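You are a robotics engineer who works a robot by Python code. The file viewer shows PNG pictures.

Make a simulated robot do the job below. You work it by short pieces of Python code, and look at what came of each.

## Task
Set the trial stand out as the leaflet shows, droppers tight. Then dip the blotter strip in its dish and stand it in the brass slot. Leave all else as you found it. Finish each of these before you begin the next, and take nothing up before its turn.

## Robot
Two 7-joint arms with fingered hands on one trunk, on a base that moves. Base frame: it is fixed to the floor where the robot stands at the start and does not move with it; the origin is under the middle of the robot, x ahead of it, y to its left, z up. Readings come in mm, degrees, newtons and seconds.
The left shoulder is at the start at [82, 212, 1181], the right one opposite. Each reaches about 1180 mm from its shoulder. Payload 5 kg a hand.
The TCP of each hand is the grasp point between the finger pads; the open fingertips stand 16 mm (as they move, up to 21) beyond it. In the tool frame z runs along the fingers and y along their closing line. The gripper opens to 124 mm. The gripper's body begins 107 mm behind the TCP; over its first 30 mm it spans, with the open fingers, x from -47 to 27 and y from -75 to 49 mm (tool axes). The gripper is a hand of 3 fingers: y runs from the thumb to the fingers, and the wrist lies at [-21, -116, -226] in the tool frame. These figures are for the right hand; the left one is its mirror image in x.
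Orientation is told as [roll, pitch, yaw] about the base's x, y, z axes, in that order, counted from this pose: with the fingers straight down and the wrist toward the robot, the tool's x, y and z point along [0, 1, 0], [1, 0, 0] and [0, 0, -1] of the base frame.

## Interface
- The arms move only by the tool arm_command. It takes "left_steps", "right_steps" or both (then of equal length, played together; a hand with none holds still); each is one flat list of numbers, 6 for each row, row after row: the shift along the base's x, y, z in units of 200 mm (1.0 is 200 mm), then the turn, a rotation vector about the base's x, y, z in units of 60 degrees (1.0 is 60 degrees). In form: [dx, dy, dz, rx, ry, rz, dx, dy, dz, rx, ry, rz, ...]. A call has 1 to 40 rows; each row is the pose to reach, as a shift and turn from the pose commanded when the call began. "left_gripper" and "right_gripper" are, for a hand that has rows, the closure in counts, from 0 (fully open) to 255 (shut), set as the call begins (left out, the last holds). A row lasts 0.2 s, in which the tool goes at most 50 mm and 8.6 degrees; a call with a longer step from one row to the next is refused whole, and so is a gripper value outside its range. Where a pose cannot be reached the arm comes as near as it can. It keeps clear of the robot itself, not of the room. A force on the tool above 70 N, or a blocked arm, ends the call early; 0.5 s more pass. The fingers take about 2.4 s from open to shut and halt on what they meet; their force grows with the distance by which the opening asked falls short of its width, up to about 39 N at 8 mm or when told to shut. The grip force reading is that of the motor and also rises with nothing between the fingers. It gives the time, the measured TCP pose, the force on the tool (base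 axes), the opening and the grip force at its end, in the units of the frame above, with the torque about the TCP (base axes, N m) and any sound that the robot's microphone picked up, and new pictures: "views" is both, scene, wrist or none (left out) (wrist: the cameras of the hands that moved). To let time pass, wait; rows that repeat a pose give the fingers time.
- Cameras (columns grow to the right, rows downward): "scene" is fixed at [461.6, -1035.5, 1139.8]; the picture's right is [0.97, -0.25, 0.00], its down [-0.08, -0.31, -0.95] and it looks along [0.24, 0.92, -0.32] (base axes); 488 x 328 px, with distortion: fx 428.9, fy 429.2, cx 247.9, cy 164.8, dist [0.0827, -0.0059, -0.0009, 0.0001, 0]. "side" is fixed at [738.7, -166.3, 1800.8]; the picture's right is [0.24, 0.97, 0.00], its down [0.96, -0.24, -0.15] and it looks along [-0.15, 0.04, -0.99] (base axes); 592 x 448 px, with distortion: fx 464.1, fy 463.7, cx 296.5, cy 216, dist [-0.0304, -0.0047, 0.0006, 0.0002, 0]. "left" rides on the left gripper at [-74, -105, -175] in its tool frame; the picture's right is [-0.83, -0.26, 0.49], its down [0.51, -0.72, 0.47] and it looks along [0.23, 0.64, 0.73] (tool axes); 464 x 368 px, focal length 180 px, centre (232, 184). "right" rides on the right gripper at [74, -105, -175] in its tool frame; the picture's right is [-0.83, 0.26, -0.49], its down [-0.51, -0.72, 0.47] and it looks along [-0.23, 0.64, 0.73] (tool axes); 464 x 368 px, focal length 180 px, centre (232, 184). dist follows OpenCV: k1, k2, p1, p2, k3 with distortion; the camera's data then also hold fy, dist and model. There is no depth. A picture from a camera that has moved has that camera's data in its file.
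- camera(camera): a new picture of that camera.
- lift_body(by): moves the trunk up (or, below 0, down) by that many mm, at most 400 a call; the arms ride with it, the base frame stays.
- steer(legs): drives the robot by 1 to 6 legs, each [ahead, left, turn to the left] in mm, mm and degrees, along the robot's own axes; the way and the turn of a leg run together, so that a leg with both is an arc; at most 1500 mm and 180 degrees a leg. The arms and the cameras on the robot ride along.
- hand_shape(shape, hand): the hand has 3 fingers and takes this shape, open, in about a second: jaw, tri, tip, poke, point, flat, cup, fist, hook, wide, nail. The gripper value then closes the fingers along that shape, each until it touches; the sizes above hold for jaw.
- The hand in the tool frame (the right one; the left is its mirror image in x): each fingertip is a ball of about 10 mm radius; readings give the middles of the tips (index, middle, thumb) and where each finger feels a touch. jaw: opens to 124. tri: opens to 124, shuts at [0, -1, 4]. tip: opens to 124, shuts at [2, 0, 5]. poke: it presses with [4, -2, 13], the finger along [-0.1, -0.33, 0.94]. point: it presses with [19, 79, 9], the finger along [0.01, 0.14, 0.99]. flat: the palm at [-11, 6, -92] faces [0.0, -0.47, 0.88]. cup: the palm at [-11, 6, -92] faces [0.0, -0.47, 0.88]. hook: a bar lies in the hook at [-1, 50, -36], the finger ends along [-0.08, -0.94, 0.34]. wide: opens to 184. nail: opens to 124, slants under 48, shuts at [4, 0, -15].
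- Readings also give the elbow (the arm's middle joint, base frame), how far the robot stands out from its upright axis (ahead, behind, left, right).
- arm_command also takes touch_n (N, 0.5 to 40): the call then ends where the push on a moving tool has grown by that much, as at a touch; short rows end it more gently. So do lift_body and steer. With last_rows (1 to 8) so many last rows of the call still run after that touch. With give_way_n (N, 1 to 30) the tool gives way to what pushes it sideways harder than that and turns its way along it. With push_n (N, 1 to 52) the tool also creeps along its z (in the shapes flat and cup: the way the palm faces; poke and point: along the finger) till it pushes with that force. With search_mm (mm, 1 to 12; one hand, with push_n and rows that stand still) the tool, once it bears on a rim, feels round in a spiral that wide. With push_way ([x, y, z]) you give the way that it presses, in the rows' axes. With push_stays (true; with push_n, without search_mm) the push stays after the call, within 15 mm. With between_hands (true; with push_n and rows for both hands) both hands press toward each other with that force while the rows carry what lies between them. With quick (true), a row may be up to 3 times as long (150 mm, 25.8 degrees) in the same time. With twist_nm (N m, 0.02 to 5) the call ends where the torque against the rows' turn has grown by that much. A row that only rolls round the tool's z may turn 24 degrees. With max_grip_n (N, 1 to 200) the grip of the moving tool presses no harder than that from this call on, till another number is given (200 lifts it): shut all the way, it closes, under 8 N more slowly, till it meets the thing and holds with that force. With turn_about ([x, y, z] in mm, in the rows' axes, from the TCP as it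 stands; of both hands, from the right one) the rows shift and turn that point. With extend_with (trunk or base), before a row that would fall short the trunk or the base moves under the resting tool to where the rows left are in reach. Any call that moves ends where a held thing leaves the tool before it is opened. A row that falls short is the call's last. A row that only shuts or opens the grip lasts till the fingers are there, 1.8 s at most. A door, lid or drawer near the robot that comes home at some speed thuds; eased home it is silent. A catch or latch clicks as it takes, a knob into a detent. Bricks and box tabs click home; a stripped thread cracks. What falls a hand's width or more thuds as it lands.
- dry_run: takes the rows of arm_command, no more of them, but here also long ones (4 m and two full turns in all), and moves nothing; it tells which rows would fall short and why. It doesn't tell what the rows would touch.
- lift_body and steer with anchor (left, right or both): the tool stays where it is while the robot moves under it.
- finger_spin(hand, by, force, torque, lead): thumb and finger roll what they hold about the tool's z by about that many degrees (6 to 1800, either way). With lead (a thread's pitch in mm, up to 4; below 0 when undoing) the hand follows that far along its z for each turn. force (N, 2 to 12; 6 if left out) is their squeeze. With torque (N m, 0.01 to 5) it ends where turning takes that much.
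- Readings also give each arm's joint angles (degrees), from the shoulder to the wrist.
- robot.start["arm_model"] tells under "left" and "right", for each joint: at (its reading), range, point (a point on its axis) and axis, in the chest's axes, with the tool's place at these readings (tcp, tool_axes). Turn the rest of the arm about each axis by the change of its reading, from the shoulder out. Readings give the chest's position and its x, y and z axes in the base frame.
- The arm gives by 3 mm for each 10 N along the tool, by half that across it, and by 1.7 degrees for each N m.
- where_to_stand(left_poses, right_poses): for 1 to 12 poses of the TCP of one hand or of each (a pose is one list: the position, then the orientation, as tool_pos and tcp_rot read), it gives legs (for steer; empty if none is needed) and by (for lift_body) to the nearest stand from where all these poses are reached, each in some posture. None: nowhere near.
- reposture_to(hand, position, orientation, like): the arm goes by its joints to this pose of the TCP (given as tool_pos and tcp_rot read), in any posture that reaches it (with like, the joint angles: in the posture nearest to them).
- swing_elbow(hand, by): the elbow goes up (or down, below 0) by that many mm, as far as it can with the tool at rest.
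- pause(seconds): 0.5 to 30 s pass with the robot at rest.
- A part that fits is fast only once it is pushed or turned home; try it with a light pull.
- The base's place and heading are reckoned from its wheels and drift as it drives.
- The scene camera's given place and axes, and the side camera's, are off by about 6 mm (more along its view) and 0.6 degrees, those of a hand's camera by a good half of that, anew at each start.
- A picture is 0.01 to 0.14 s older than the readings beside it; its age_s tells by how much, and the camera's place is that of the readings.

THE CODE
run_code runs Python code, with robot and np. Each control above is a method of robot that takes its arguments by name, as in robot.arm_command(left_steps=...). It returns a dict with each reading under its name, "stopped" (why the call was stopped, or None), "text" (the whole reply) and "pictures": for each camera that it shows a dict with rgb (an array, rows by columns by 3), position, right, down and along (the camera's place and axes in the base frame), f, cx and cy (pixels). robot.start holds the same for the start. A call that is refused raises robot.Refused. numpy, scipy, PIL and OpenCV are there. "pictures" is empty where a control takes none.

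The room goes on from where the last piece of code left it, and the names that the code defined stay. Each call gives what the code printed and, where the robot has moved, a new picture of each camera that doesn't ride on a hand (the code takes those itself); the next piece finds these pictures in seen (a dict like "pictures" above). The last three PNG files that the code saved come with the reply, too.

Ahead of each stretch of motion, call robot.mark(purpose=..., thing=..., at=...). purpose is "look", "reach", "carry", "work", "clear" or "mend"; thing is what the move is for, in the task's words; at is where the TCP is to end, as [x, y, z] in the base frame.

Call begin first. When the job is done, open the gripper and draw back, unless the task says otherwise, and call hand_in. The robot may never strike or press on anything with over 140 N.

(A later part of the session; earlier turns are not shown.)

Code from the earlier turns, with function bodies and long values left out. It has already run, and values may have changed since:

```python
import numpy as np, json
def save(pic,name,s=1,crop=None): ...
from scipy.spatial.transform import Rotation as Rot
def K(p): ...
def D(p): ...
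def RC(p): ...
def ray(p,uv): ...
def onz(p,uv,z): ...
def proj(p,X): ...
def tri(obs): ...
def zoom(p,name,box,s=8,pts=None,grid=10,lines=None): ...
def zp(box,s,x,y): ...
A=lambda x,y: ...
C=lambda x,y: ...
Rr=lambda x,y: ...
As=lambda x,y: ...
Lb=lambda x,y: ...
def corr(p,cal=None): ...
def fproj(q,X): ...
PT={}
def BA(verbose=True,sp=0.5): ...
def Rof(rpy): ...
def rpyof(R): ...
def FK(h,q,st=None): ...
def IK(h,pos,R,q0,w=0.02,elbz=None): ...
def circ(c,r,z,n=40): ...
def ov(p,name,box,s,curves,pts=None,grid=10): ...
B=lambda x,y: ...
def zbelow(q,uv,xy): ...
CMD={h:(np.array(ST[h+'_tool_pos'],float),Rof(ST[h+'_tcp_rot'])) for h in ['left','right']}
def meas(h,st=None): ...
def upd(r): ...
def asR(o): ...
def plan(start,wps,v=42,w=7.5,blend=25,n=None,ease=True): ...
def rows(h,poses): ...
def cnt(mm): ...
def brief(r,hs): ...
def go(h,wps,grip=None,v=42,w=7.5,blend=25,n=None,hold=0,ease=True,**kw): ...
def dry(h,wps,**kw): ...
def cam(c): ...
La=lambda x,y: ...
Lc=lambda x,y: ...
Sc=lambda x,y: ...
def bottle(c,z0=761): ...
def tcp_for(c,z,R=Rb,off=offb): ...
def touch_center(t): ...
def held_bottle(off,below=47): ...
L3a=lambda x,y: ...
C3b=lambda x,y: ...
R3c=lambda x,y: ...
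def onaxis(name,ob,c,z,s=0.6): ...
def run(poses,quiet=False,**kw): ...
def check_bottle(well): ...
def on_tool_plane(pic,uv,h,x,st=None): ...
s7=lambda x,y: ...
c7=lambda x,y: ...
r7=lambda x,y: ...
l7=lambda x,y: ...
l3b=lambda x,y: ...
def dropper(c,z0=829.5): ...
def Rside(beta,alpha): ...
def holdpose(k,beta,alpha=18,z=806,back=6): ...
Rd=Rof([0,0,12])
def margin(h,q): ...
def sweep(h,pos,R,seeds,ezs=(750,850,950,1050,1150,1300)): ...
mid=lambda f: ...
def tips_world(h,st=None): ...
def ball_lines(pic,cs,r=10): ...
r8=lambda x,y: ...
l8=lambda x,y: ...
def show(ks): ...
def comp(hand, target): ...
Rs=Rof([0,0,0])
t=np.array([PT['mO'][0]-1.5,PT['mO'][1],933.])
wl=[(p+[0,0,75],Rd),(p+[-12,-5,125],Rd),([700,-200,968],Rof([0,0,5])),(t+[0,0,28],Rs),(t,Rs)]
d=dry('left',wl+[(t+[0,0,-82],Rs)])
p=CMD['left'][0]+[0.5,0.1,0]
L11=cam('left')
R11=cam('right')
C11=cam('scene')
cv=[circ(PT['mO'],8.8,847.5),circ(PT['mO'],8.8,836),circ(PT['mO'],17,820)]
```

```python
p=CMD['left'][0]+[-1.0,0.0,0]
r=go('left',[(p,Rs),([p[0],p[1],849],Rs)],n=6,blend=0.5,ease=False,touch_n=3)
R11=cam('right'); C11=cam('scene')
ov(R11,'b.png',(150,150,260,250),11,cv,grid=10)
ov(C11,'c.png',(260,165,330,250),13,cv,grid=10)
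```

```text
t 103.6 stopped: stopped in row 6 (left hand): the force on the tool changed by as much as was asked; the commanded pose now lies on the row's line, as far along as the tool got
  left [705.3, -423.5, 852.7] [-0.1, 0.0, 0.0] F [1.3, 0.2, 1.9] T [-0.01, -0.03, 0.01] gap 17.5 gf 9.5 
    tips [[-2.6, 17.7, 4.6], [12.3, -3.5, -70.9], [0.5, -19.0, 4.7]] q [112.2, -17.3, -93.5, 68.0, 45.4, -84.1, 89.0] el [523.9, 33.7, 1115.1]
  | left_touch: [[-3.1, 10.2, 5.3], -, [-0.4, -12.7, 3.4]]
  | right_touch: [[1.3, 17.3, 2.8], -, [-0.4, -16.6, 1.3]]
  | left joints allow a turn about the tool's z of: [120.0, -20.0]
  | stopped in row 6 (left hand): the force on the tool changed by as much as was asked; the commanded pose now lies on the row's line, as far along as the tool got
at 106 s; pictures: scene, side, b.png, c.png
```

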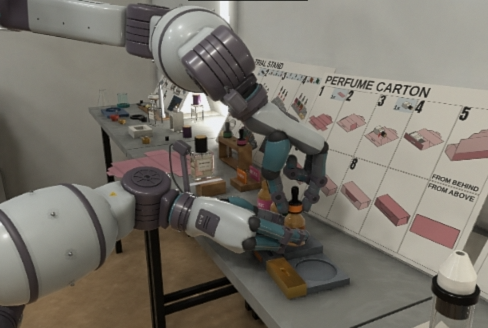

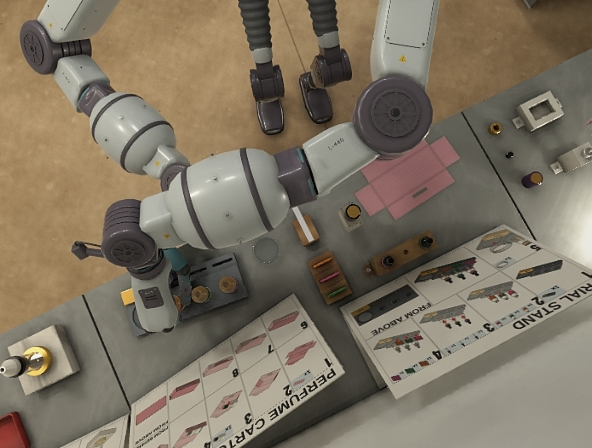

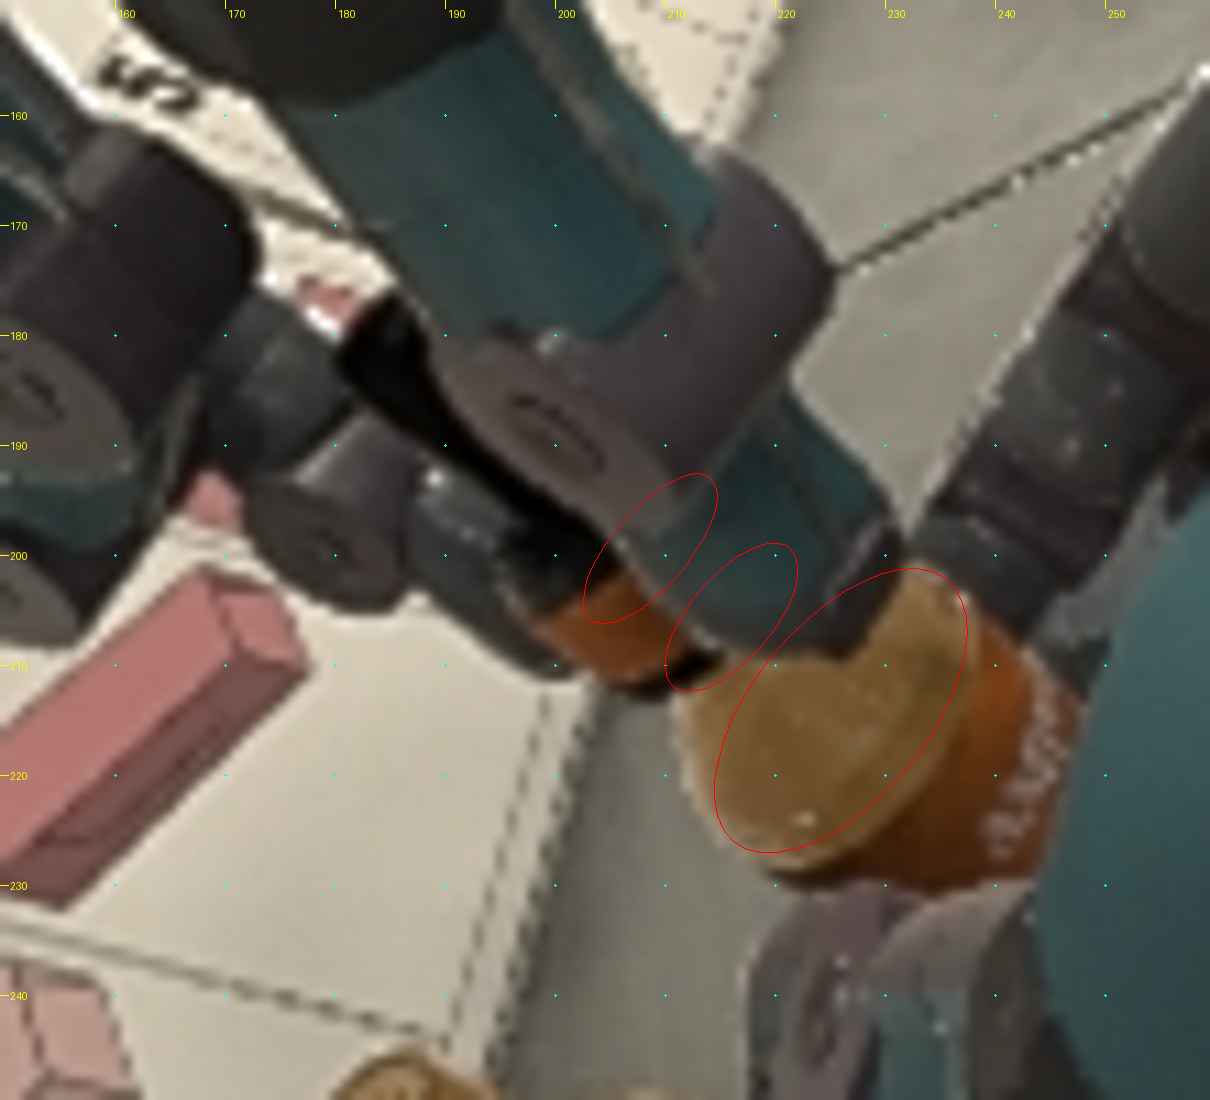

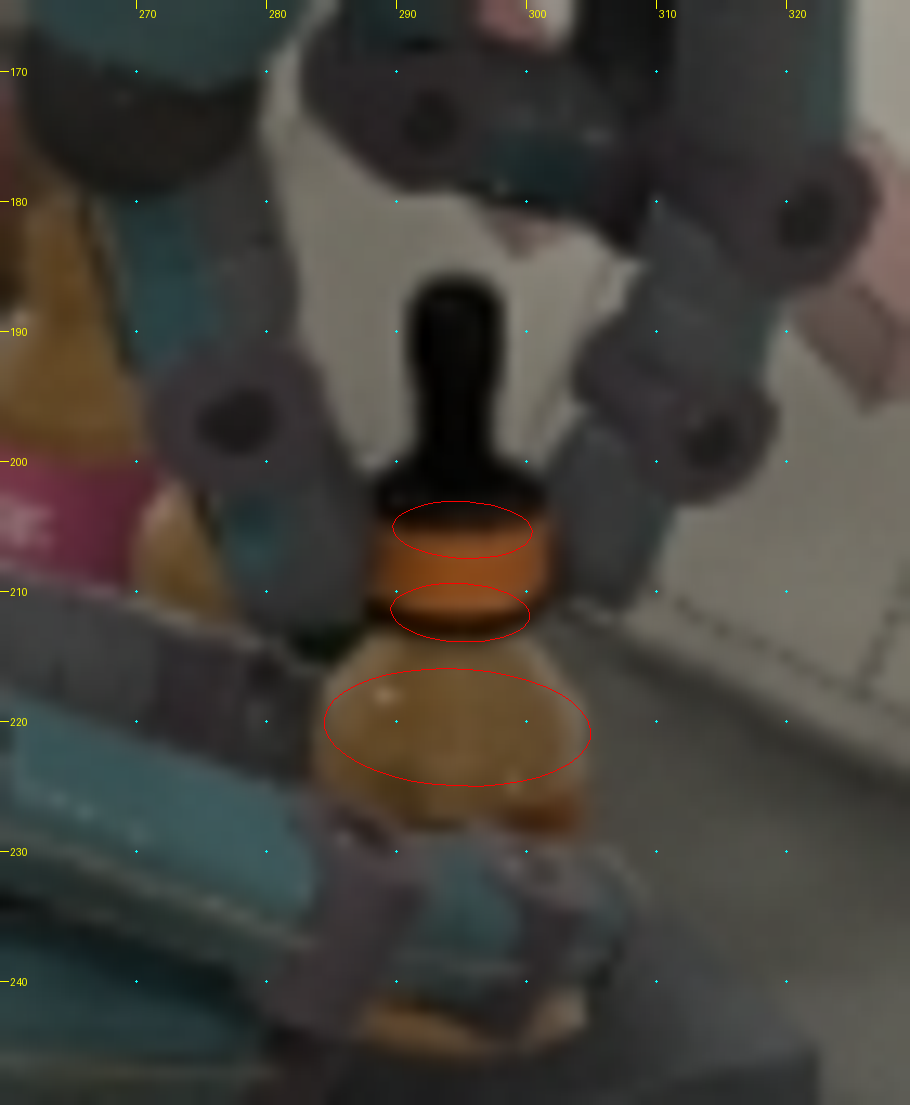

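```python
robot.mark(purpose='work',thing='orange dropper',at=[705,-423,849])
r=upd(robot.finger_spin(hand='left',by=900,force=9,torque=0.15,lead=2.5)); brief(r,['left','right'])
R12=cam('right'); C12=cam('scene')
ov(R12,'b.png',(150,150,260,250),11,cv,grid=10)
ov(C12,'c.png',(260,165,330,250),13,cv,grid=10)
```

```text
t 173.5 stopped: the twist at the wrist rose to the torque asked for
  left [705.8, -424.3, 849.8] [0.3, -0.1, -33.2] F [-0.3, 0.0, -0.6] T [0.02, 0.0, -0.01] gap 28.0 gf 0.2 
    tips [[-1.0, 24.0, 4.7], [12.1, -4.3, -58.7], [-0.8, -25.0, 2.5]] q [109.4, -10.1, -89.8, 73.7, 47.6, -66.9, 57.3] el [537.6, 91.9, 1089.6]
  right [704.3, -425.8, 806.4] [71.9, -0.1, -82.9] F [1.9, -0.3, 1.9] T [-0.02, 0.01, -0.03] gap 23.2 gf 11.2 
    tips [[2.2, 20.8, 4.8], [-12.7, -2.6, -71.8], [0.7, -24.4, 4.9]] q [25.9, 47.7, -17.5, 119.8, -29.8, -66.2, 158.0] el [86.7, -556.7, 853.9]
  | left_mean force: [0.52, -0.22, 0.01]
  | right_mean force: [1.0, 0.14, 1.36]
  | right_touch: [[0.7, 14.9, 1.7], -, [0.6, -16.6, 0.6]]
  | fingers rolled: 874.0
  | strokes: 26
at 176 s; pictures: scene, side, b.png, c.png
```

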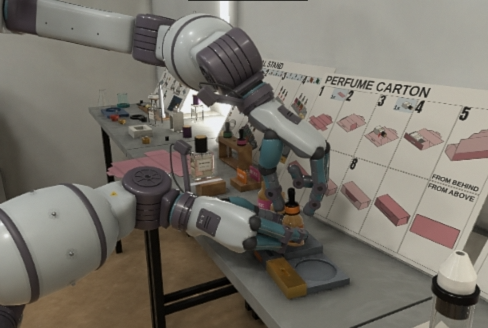

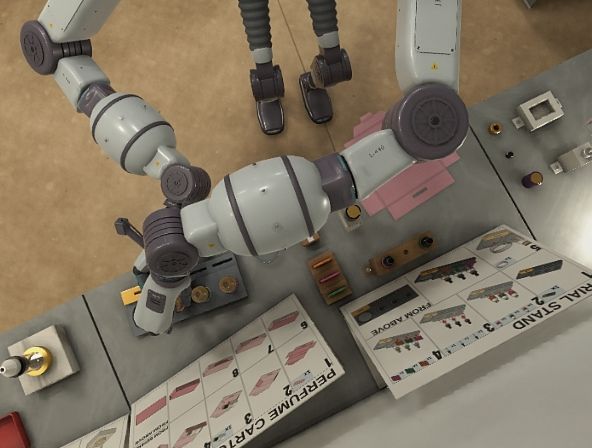

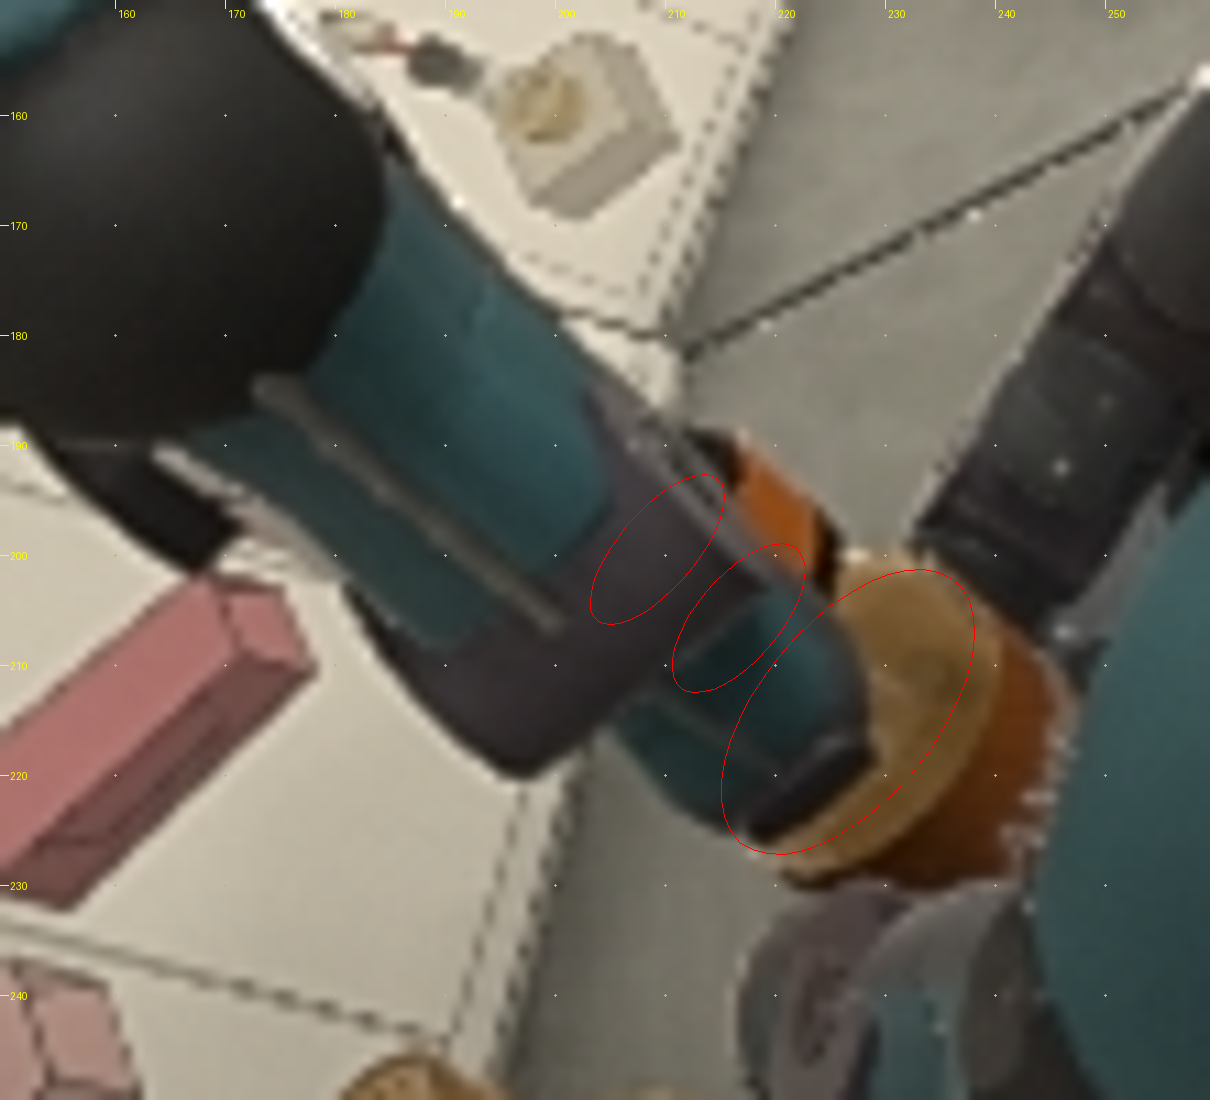

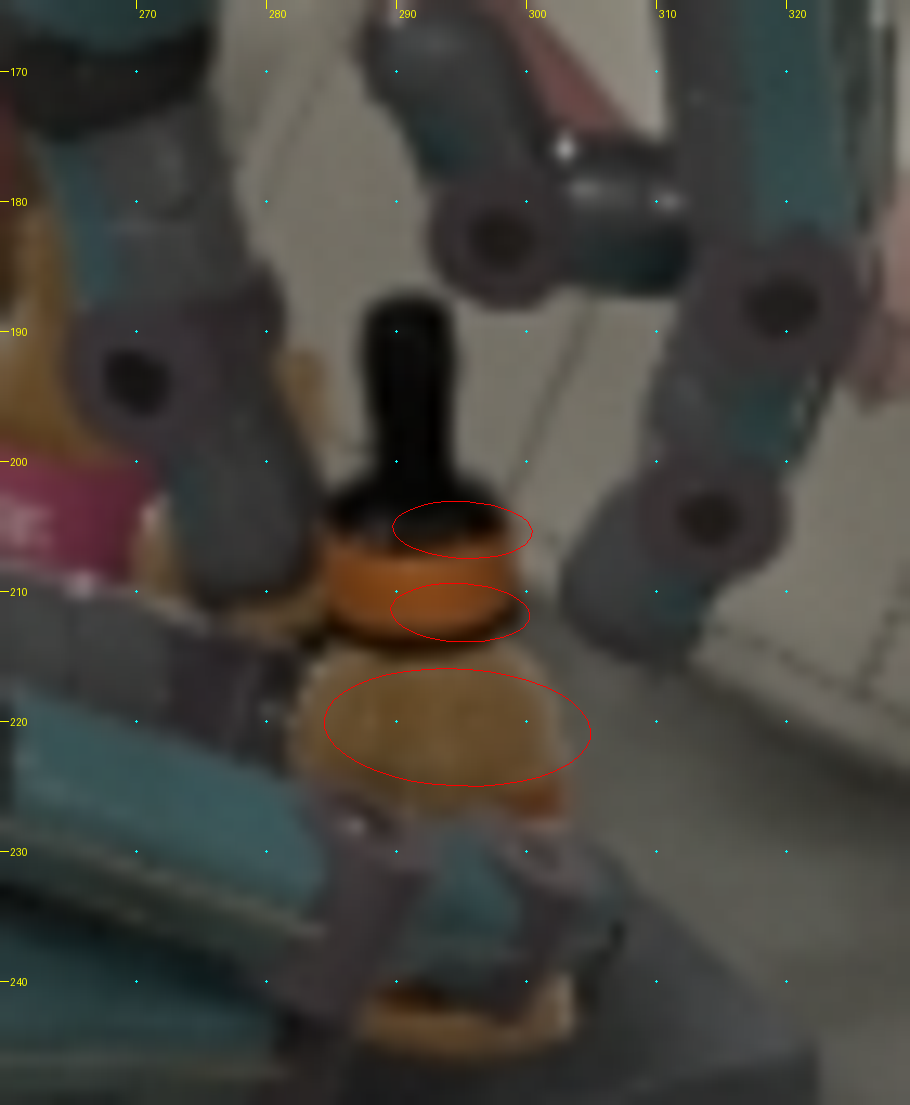

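```python
CMD['left']=meas('left')
L12=cam('left'); S12=cam('side')
ov(L12,'a.png',(170,150,340,320),7,[circ(PT['wO'],18,783.3),circ(PT['wG'],18,783.3)],pts=[PT[k] for k in ['sO','sG','sP','sB','bc1','bc2','bc3','topc','lowc']],grid=0)
ov(S12,'b.png',(110,230,290,350),7,[],pts=[PT[k] for k in ['sO','sG','sP','sB','bc1','bc2','bc3','topc','lowc','mP','mG']],grid=0)
ov(C12,'c.png',(220,165,360,305),8,[],pts=[PT[k] for k in ['sB','bc1','bc2','bc3','topc','lowc','mP','mG']],grid=0)
```

```text
at 181 s; pictures: a.png, b.png, c.png
```

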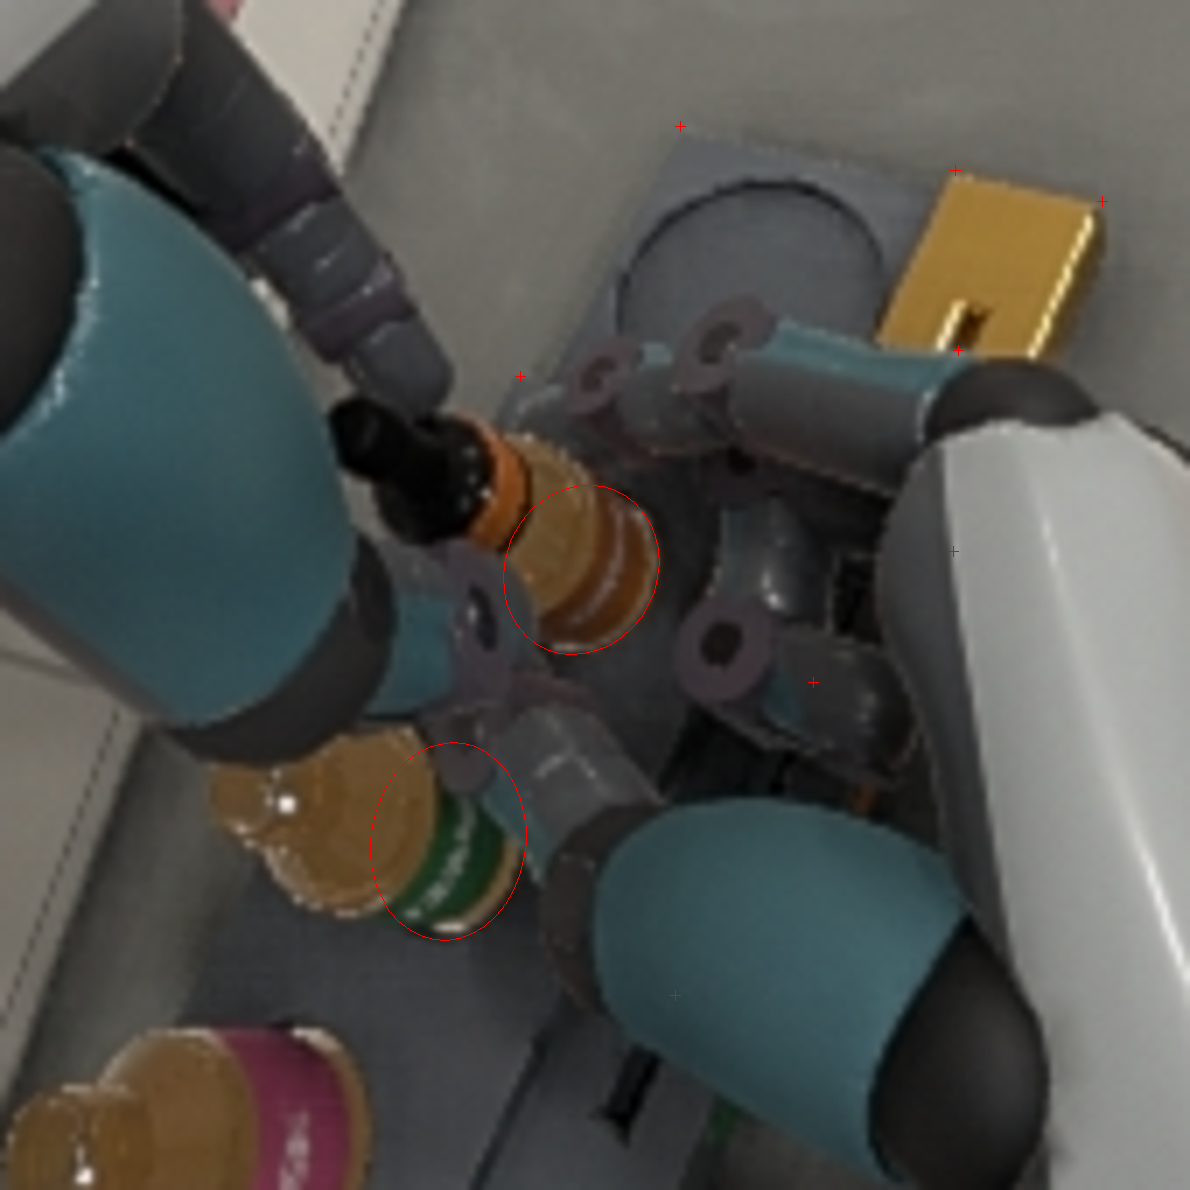

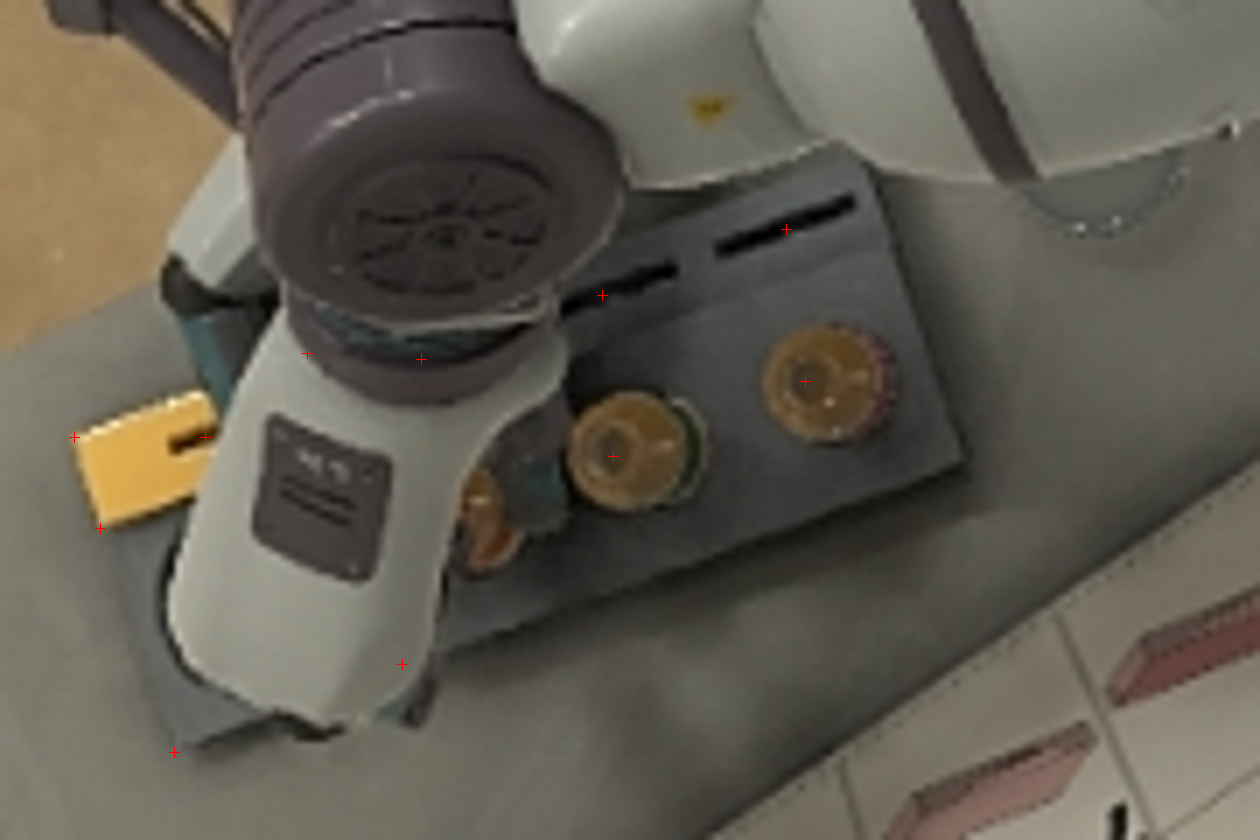

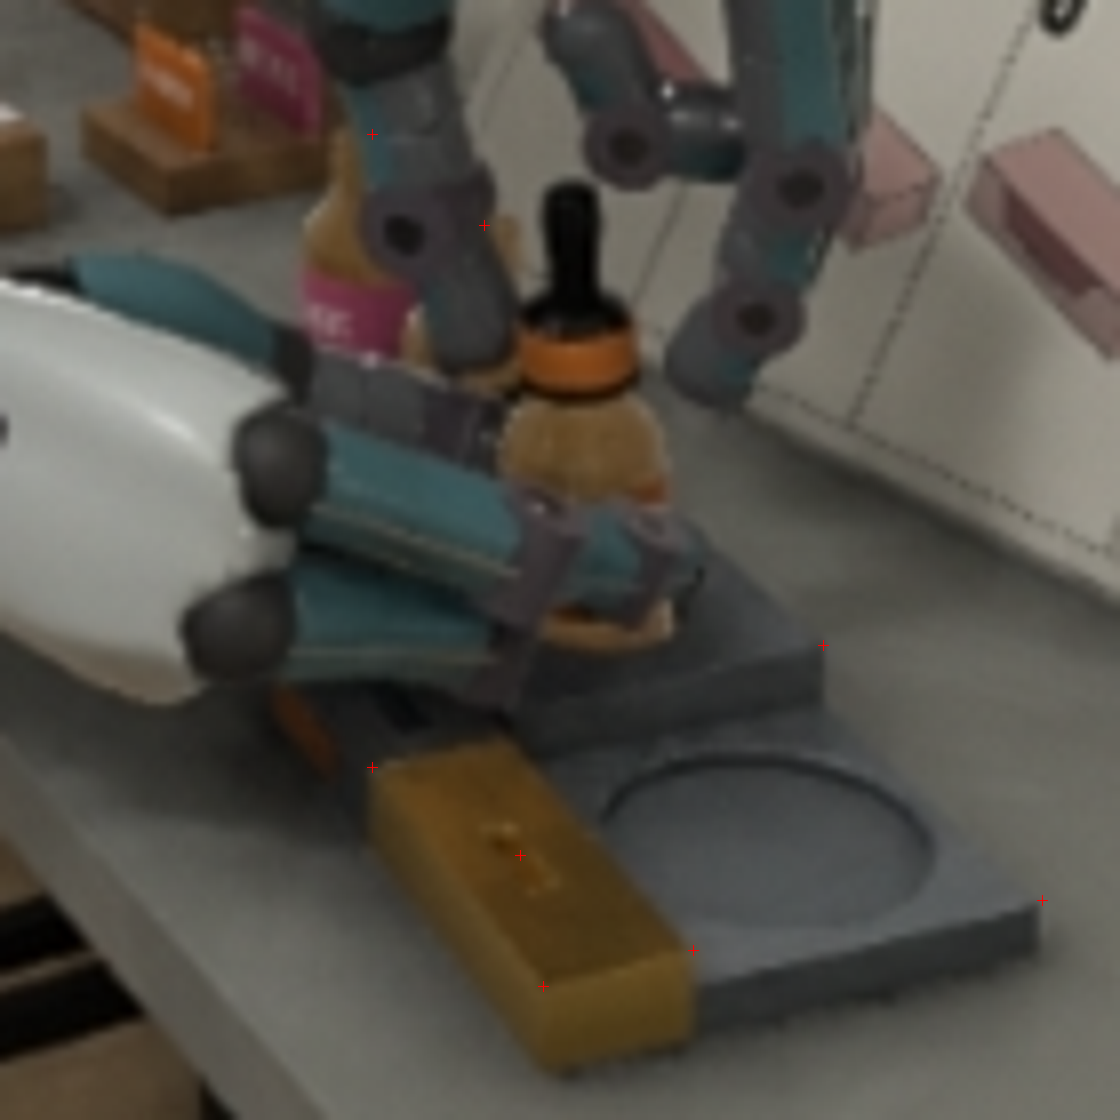

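```python
robot.mark(purpose='mend',thing='orange bottle',at=[702,-425.5,806.5])
r=run({'right':plan(CMD['right'],[(CMD['right'][0]+[-2.5,-0.2,0.3],None)],n=2)},right_gripper=cnt(39),quiet=True)
r=run({'right':[CMD['right']]},right_gripper=255,max_grip_n=25)
robot.mark(purpose='work',thing='orange dropper',at=[706,-424,850])
r=run({'left':[CMD['left']]},left_gripper=255,max_grip_n=28)
C13=cam('scene'); L13=cam('left')
ov(C13,'c.png',(260,165,330,250),13,cv,grid=10)
ov(L13,'a.png',(200,180,290,270),11,[circ(PT['wO'],18,783.3)],grid=0)
```

```text
t 183.9 stopped: None
  right [702.3, -425.8, 806.3] [71.9, 0.0, -82.9] F [-0.6, 1.3, -0.1] T [0.11, 0.03, -0.02] gap 28.3 gf 25.2 
    tips [[2.7, 24.4, 5.1], [-12.8, -3.6, -63.7], [-0.1, -22.1, 2.7]] q [24.3, 45.1, -14.5, 120.3, -30.1, -64.8, 155.1] el [77.7, -541.8, 838.1]
  | left_mean force: [0.01, 0.01, 0.35]
  | left_touch: [-, [5.5, 2.3, -30.4], -]
  | right_mean force: [0.01, 0.07, -0.25]
  | right_touch: [[1.8, 17.7, 4.0], -, [0.7, -16.6, 5.3]]
  | right joints allow a turn about the tool's z of: [130.0, -180.0]
t 185.7 stopped: None
  left [706.2, -424.3, 849.7] [0.4, -0.3, -33.2] F [2.2, -0.5, -0.3] T [-0.05, -0.09, 0.06] gap 15.9 gf 27.8 
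    tips [[-2.3, 18.0, 4.6], [12.6, -4.2, -64.8], [0.9, -18.5, 3.3]] q [109.5, -10.1, -89.8, 73.8, 47.4, -66.9, 57.4] el [535.3, 94.1, 1088.5]
  | left_mean force: [0.96, 0.04, 0.27]
  | left_touch: [[-2.2, 11.6, 4.4], -, [-0.1, -10.5, 2.9]]
  | right_mean force: [-1.29, 1.33, -0.32]
  | right_touch: [[1.7, 17.2, 2.2], -, [0.7, -15.9, 5.2]]
  | left joints allow a turn about the tool's z of: [90.0, -50.0]
at 188 s; pictures: scene, side, c.png, a.png
```

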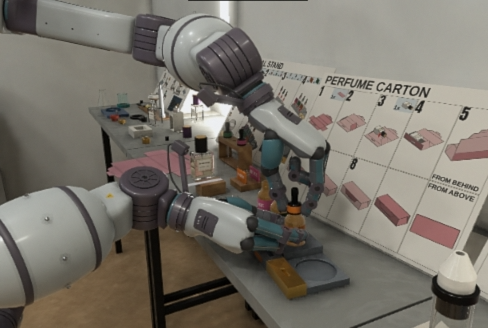

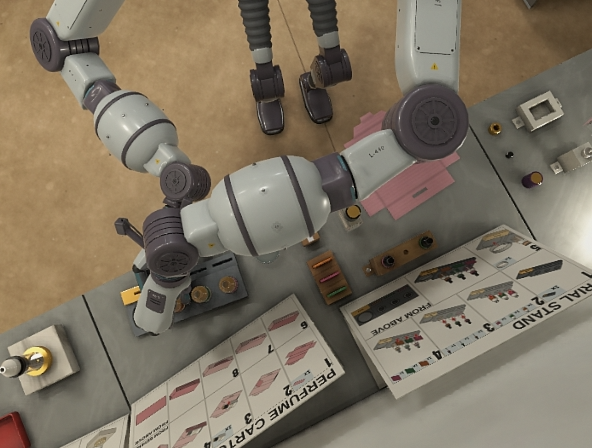

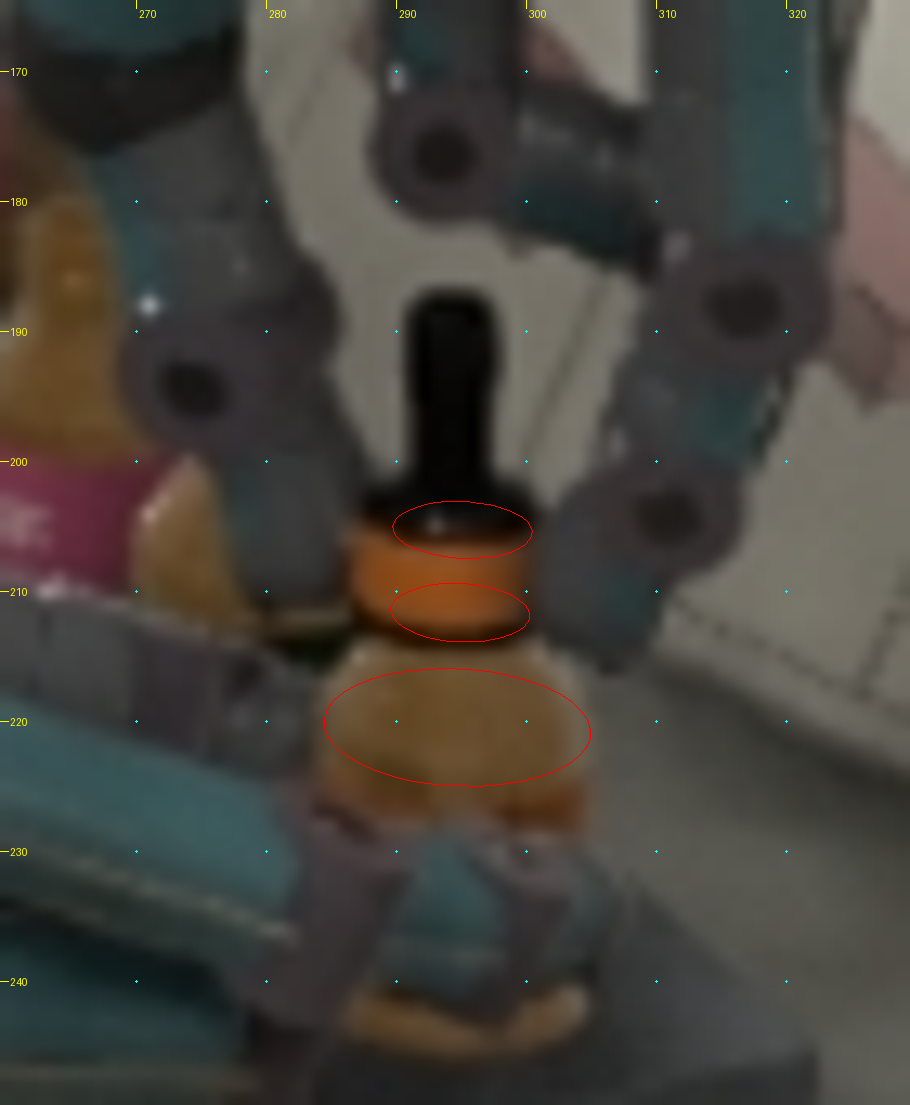

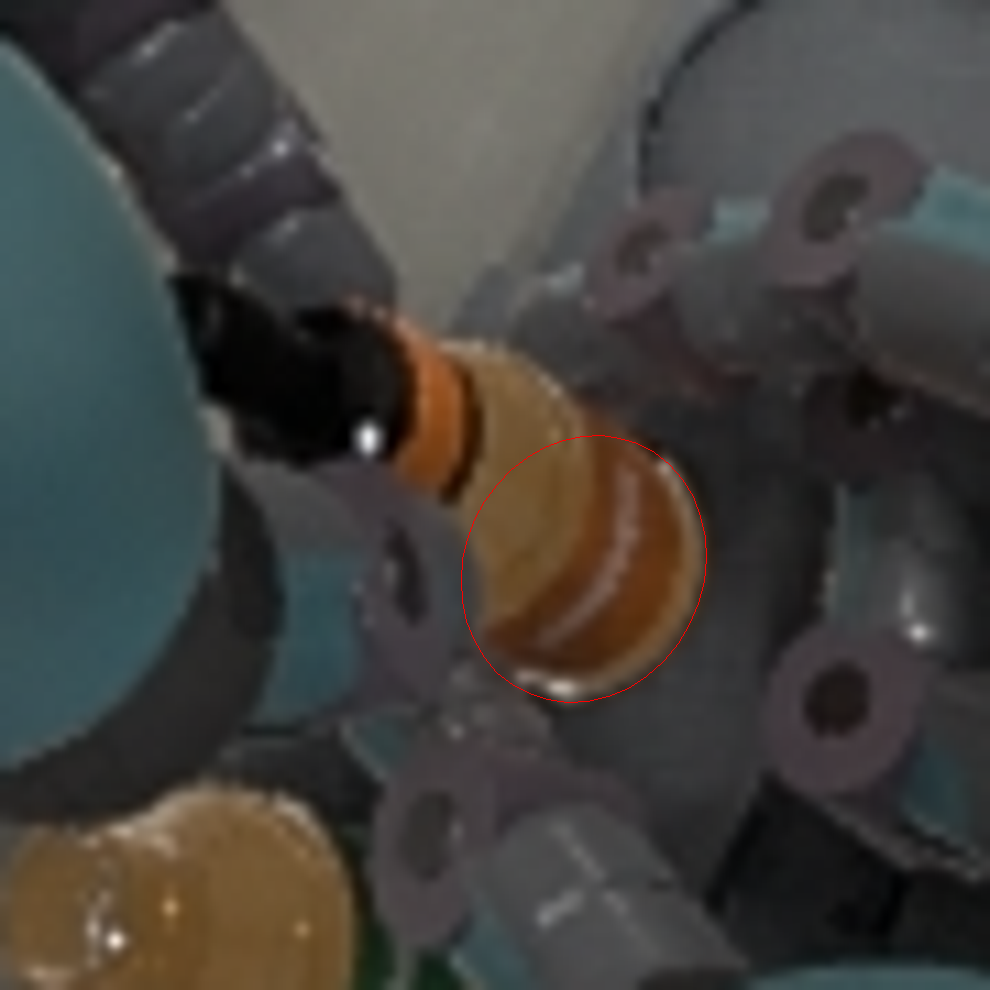

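```python
def twist(deg,step,tw,hand='left',sink=2.5):
    p,R=CMD[hand]; n=int(np.ceil(abs(deg)/step)); c=p+R@np.array([-1.1,0.2,0]); ps=[]
    for i in range(1,n+1):
        a=deg*i/n; Q=Rot.from_euler('z',-a,degrees=True).as_matrix(); ps.append((c+Q@(p-c)-[0,0,sink*a/360],Q@R))
    r=run({hand:ps},twist_nm=tw); print('  right',r['right_wrist_force'],r['right_torque'],r['right_finger_force'],r['right_fingertips']); return r
r=twist(45,2.5,0.25)
C13=cam('scene'); L13=cam('left'); R13=cam('right')
ov(C13,'c.png',(260,165,330,250),13,cv,grid=10)
ov(L13,'a.png',(200,180,290,270),11,[circ(PT['wO'],18,783.3)],grid=0)
ov(R13,'b.png',(150,150,260,250),9,cv,grid=10)
```

```text
t 196.6 stopped: stopped in row 12 (left hand): the torque grew by the amount asked; the commanded pose is now the measured one
  left [707.6, -423.1, 849.9] [0.4, -0.5, -60.0] F [1.3, 0.9, -0.2] T [-0.02, -0.05, 0.25] gap 15.9 gf 27.8 
    tips [[-2.3, 18.0, 4.6], [13.6, -3.3, -71.0], [-1.7, -17.7, 2.7]] q [108.6, -7.4, -87.7, 71.1, 63.1, -54.5, 22.6] el [539.9, 111.4, 1084.8]
  | left_touch: [[-3.7, 11.7, 5.1], -, [-4.2, -12.1, 3.2]]
  | right_touch: [[3.3, 15.7, 2.5], -, [1.2, -16.8, 3.7]]
  | left joints allow a turn about the tool's z of: [60.0, -80.0]
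  | stopped in row 12 (left hand): the torque grew by the amount asked; the commanded pose is now the measured one
  right [-0.9, -1.2, 0.1] [0.09, -0.02, -0.24] 25.9 [[3.3, 21.5, 3.3], [-11.9, -2.3, -71.5], [0.6, -24.3, 4.0]]
at 199 s; pictures: scene, side, c.png, a.png, b.png
```

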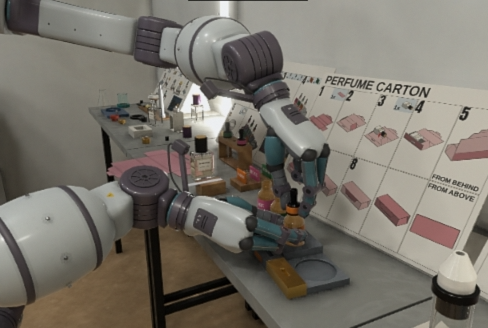

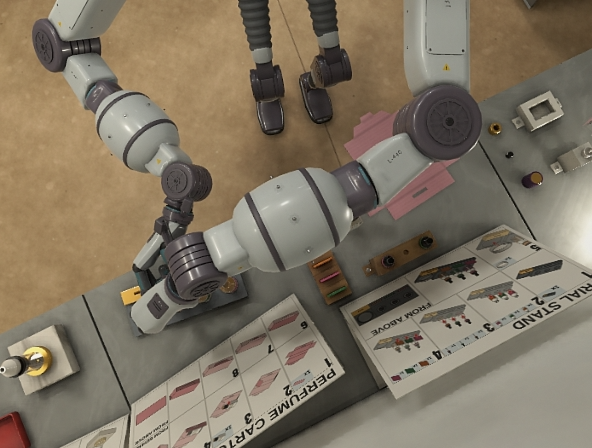

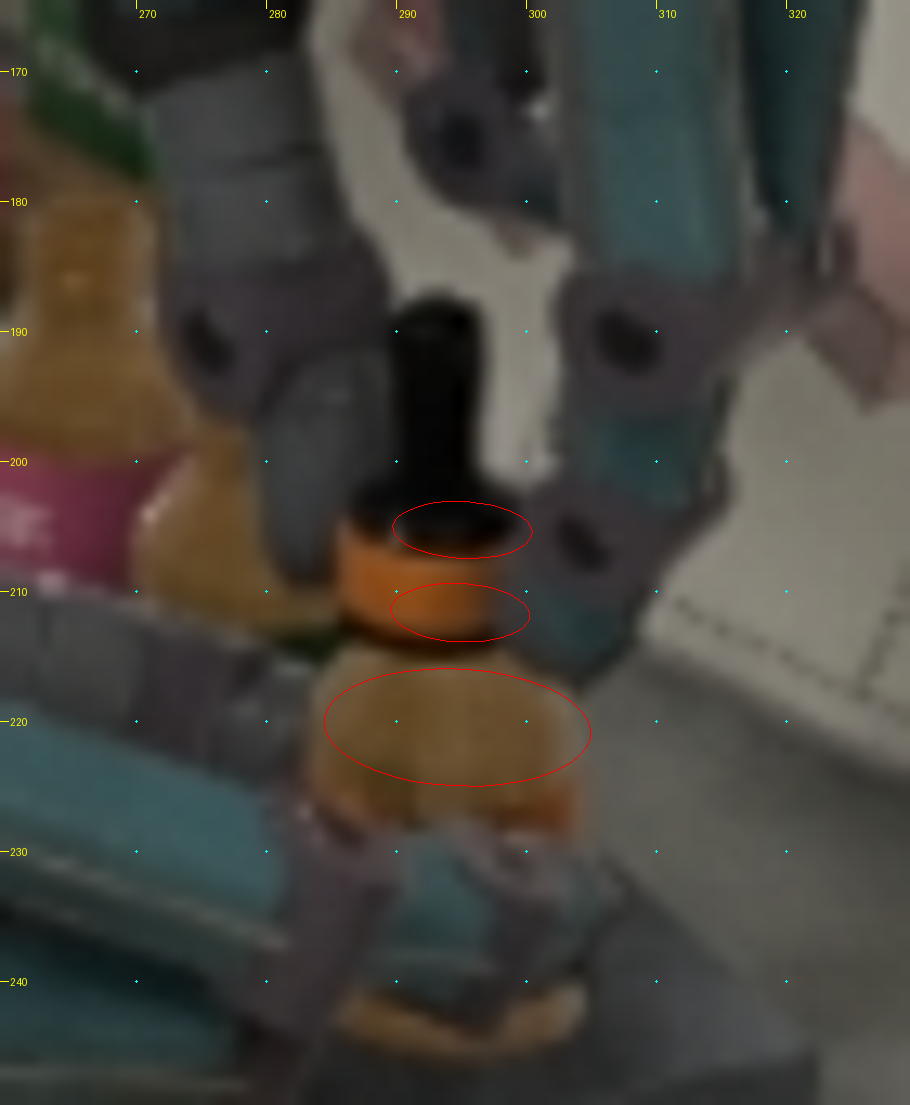

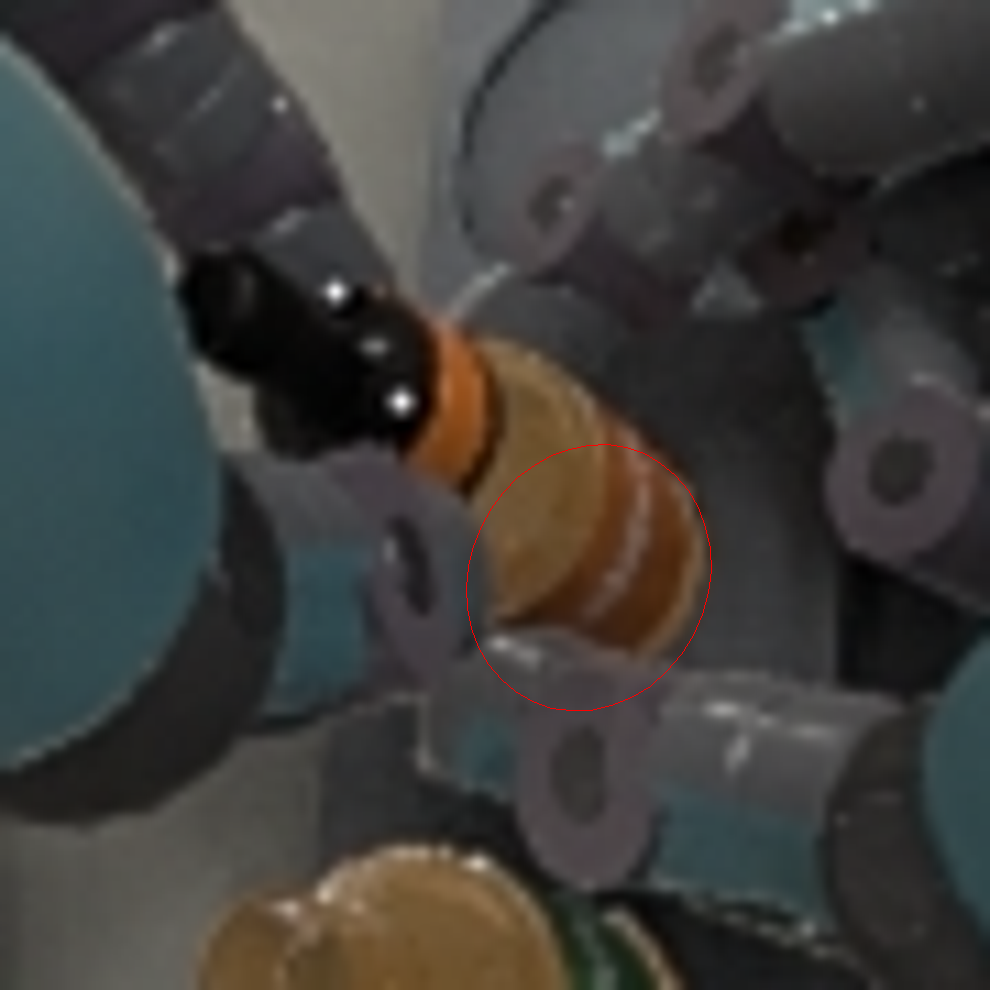

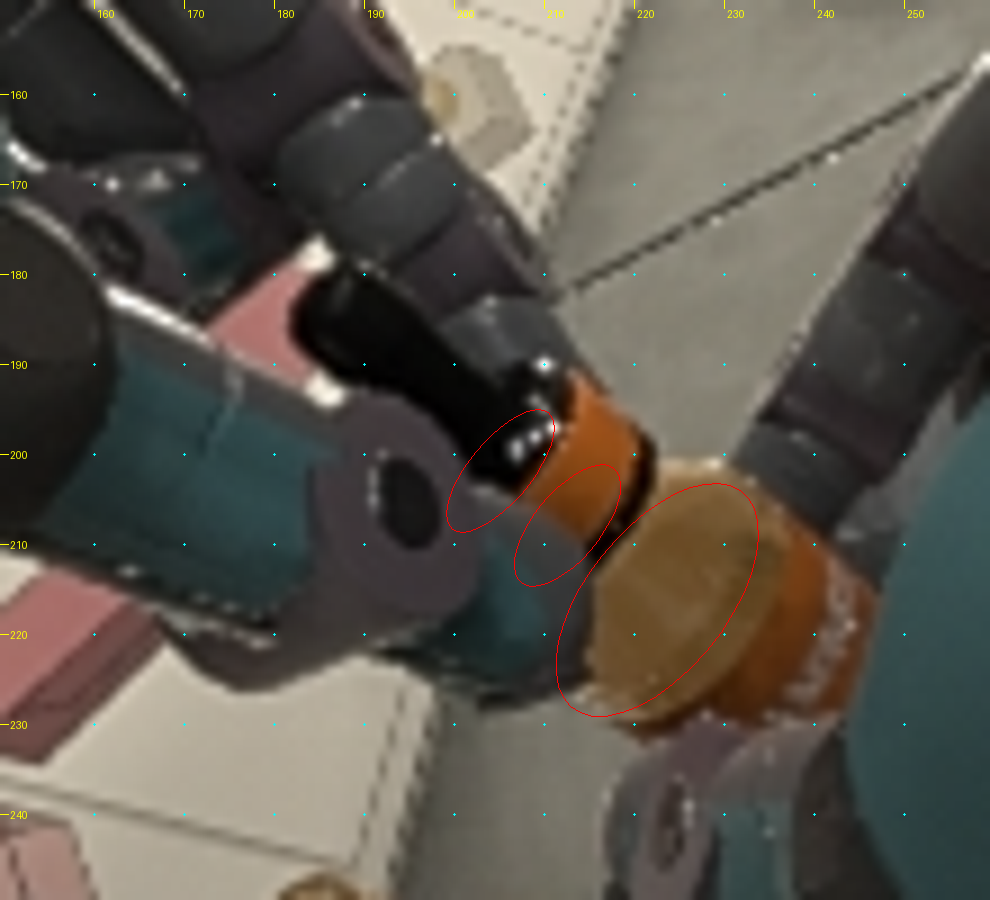

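```python
CMD['left']=meas('left')
def release_and_next(knext,beta,dxy,rgap,lgap=42):
    p,R=CMD['left']; ph,Rh0=CMD['right']
    robot.mark(purpose='clear',thing='dropper',at=(p+[0,0,60]).tolist())
    r=run({'left':[(p+[0,0,0.5],R)],'right':[(ph,Rh0)]},left_gripper=cnt(36),right_gripper=cnt(37),quiet=True)
    h,Rh=holdpose(knext,beta,z=804,back=4.5); gd=np.r_[dxy,842.]
    robot.mark(purpose='reach',thing='next dropper and its bottle',at=gd.tolist())
    pl=plan(CMD['left'],[(p+[0,0,62],R),([705,-150,925],Rof([0,0,-8])),(gd+[0,0,75],Rd),(gd+[0,0,16],Rd)],v=44,blend=22)
    pr=plan(CMD['right'],[(ph-Rh0[:,2]*45,Rh0),(h-Rh[:,2]*52,Rh),(h-Rh[:,2]*38,Rh)],v=18,blend=8)
    a={'left_steps':rows('left',pl),'right_steps':rows('right',pr+[pr[-1]]*(len(pl)-len(pr)))}
    d=robot.dry_run(**a); print(d['text'].split('\n')[0])
    if 'every row is in reach' not in d['text']: return
    r=run({'left':pl,'right':pr},left_gripper=cnt(lgap),right_gripper=cnt(rgap))
    return h,Rh,gd
h,Rh,gd=release_and_next('G',3,[710.2,120.3],37)
L14=cam('left'); R14=cam('right'); C14=cam('scene'); S14=cam('side')
ov(L14,'a.png',(190,170,300,270),11,dropper(PT['dG'],826),grid=10)
ov(R14,'b.png',(140,140,280,320),7,sum([bottle(PT['m'+k],768.5) for k in 'GP'],[]),grid=10)
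ov(S14,'c.png',(140,240,250,330),12,[circ(PT['m'+k],8.8,847.5) for k in 'OGP'],grid=10)
```

```text
every row is in reach
t 207.2 stopped: None
  left [709.1, 122.1, 858.4] [0.1, 0.0, 11.3] F [0.3, -0.1, 0.6] T [-0.01, 0.02, -0.02] gap 41.8 gf 0.1 
    tips [[-1.2, 30.9, 5.7], [12.0, -3.9, -56.9], [-0.2, -31.6, 3.4]] q [107.2, 46.0, -86.9, 119.3, 41.2, -85.7, 86.3] el [430.2, 532.5, 1102.6]
  right [660.4, -368.1, 817.8] [71.8, 0.1, -87.2] F [-0.1, -0.1, 0.9] T [0.01, 0.01, 0.04] gap 36.9 gf 0.0 
    tips [[1.5, 28.2, 4.7], [-11.5, -4.8, -56.7], [0.1, -30.3, 3.7]] q [21.6, 32.5, -13.2, 126.9, -38.4, -71.4, 146.1] el [49.2, -462.9, 775.9]
  | left joints allow a turn about the tool's z of: [240.0, -90.0]
  | right joints allow a turn about the tool's z of: [120.0, -190.0]
at 211 s; pictures: scene, side, a.png, b.png, c.png
```

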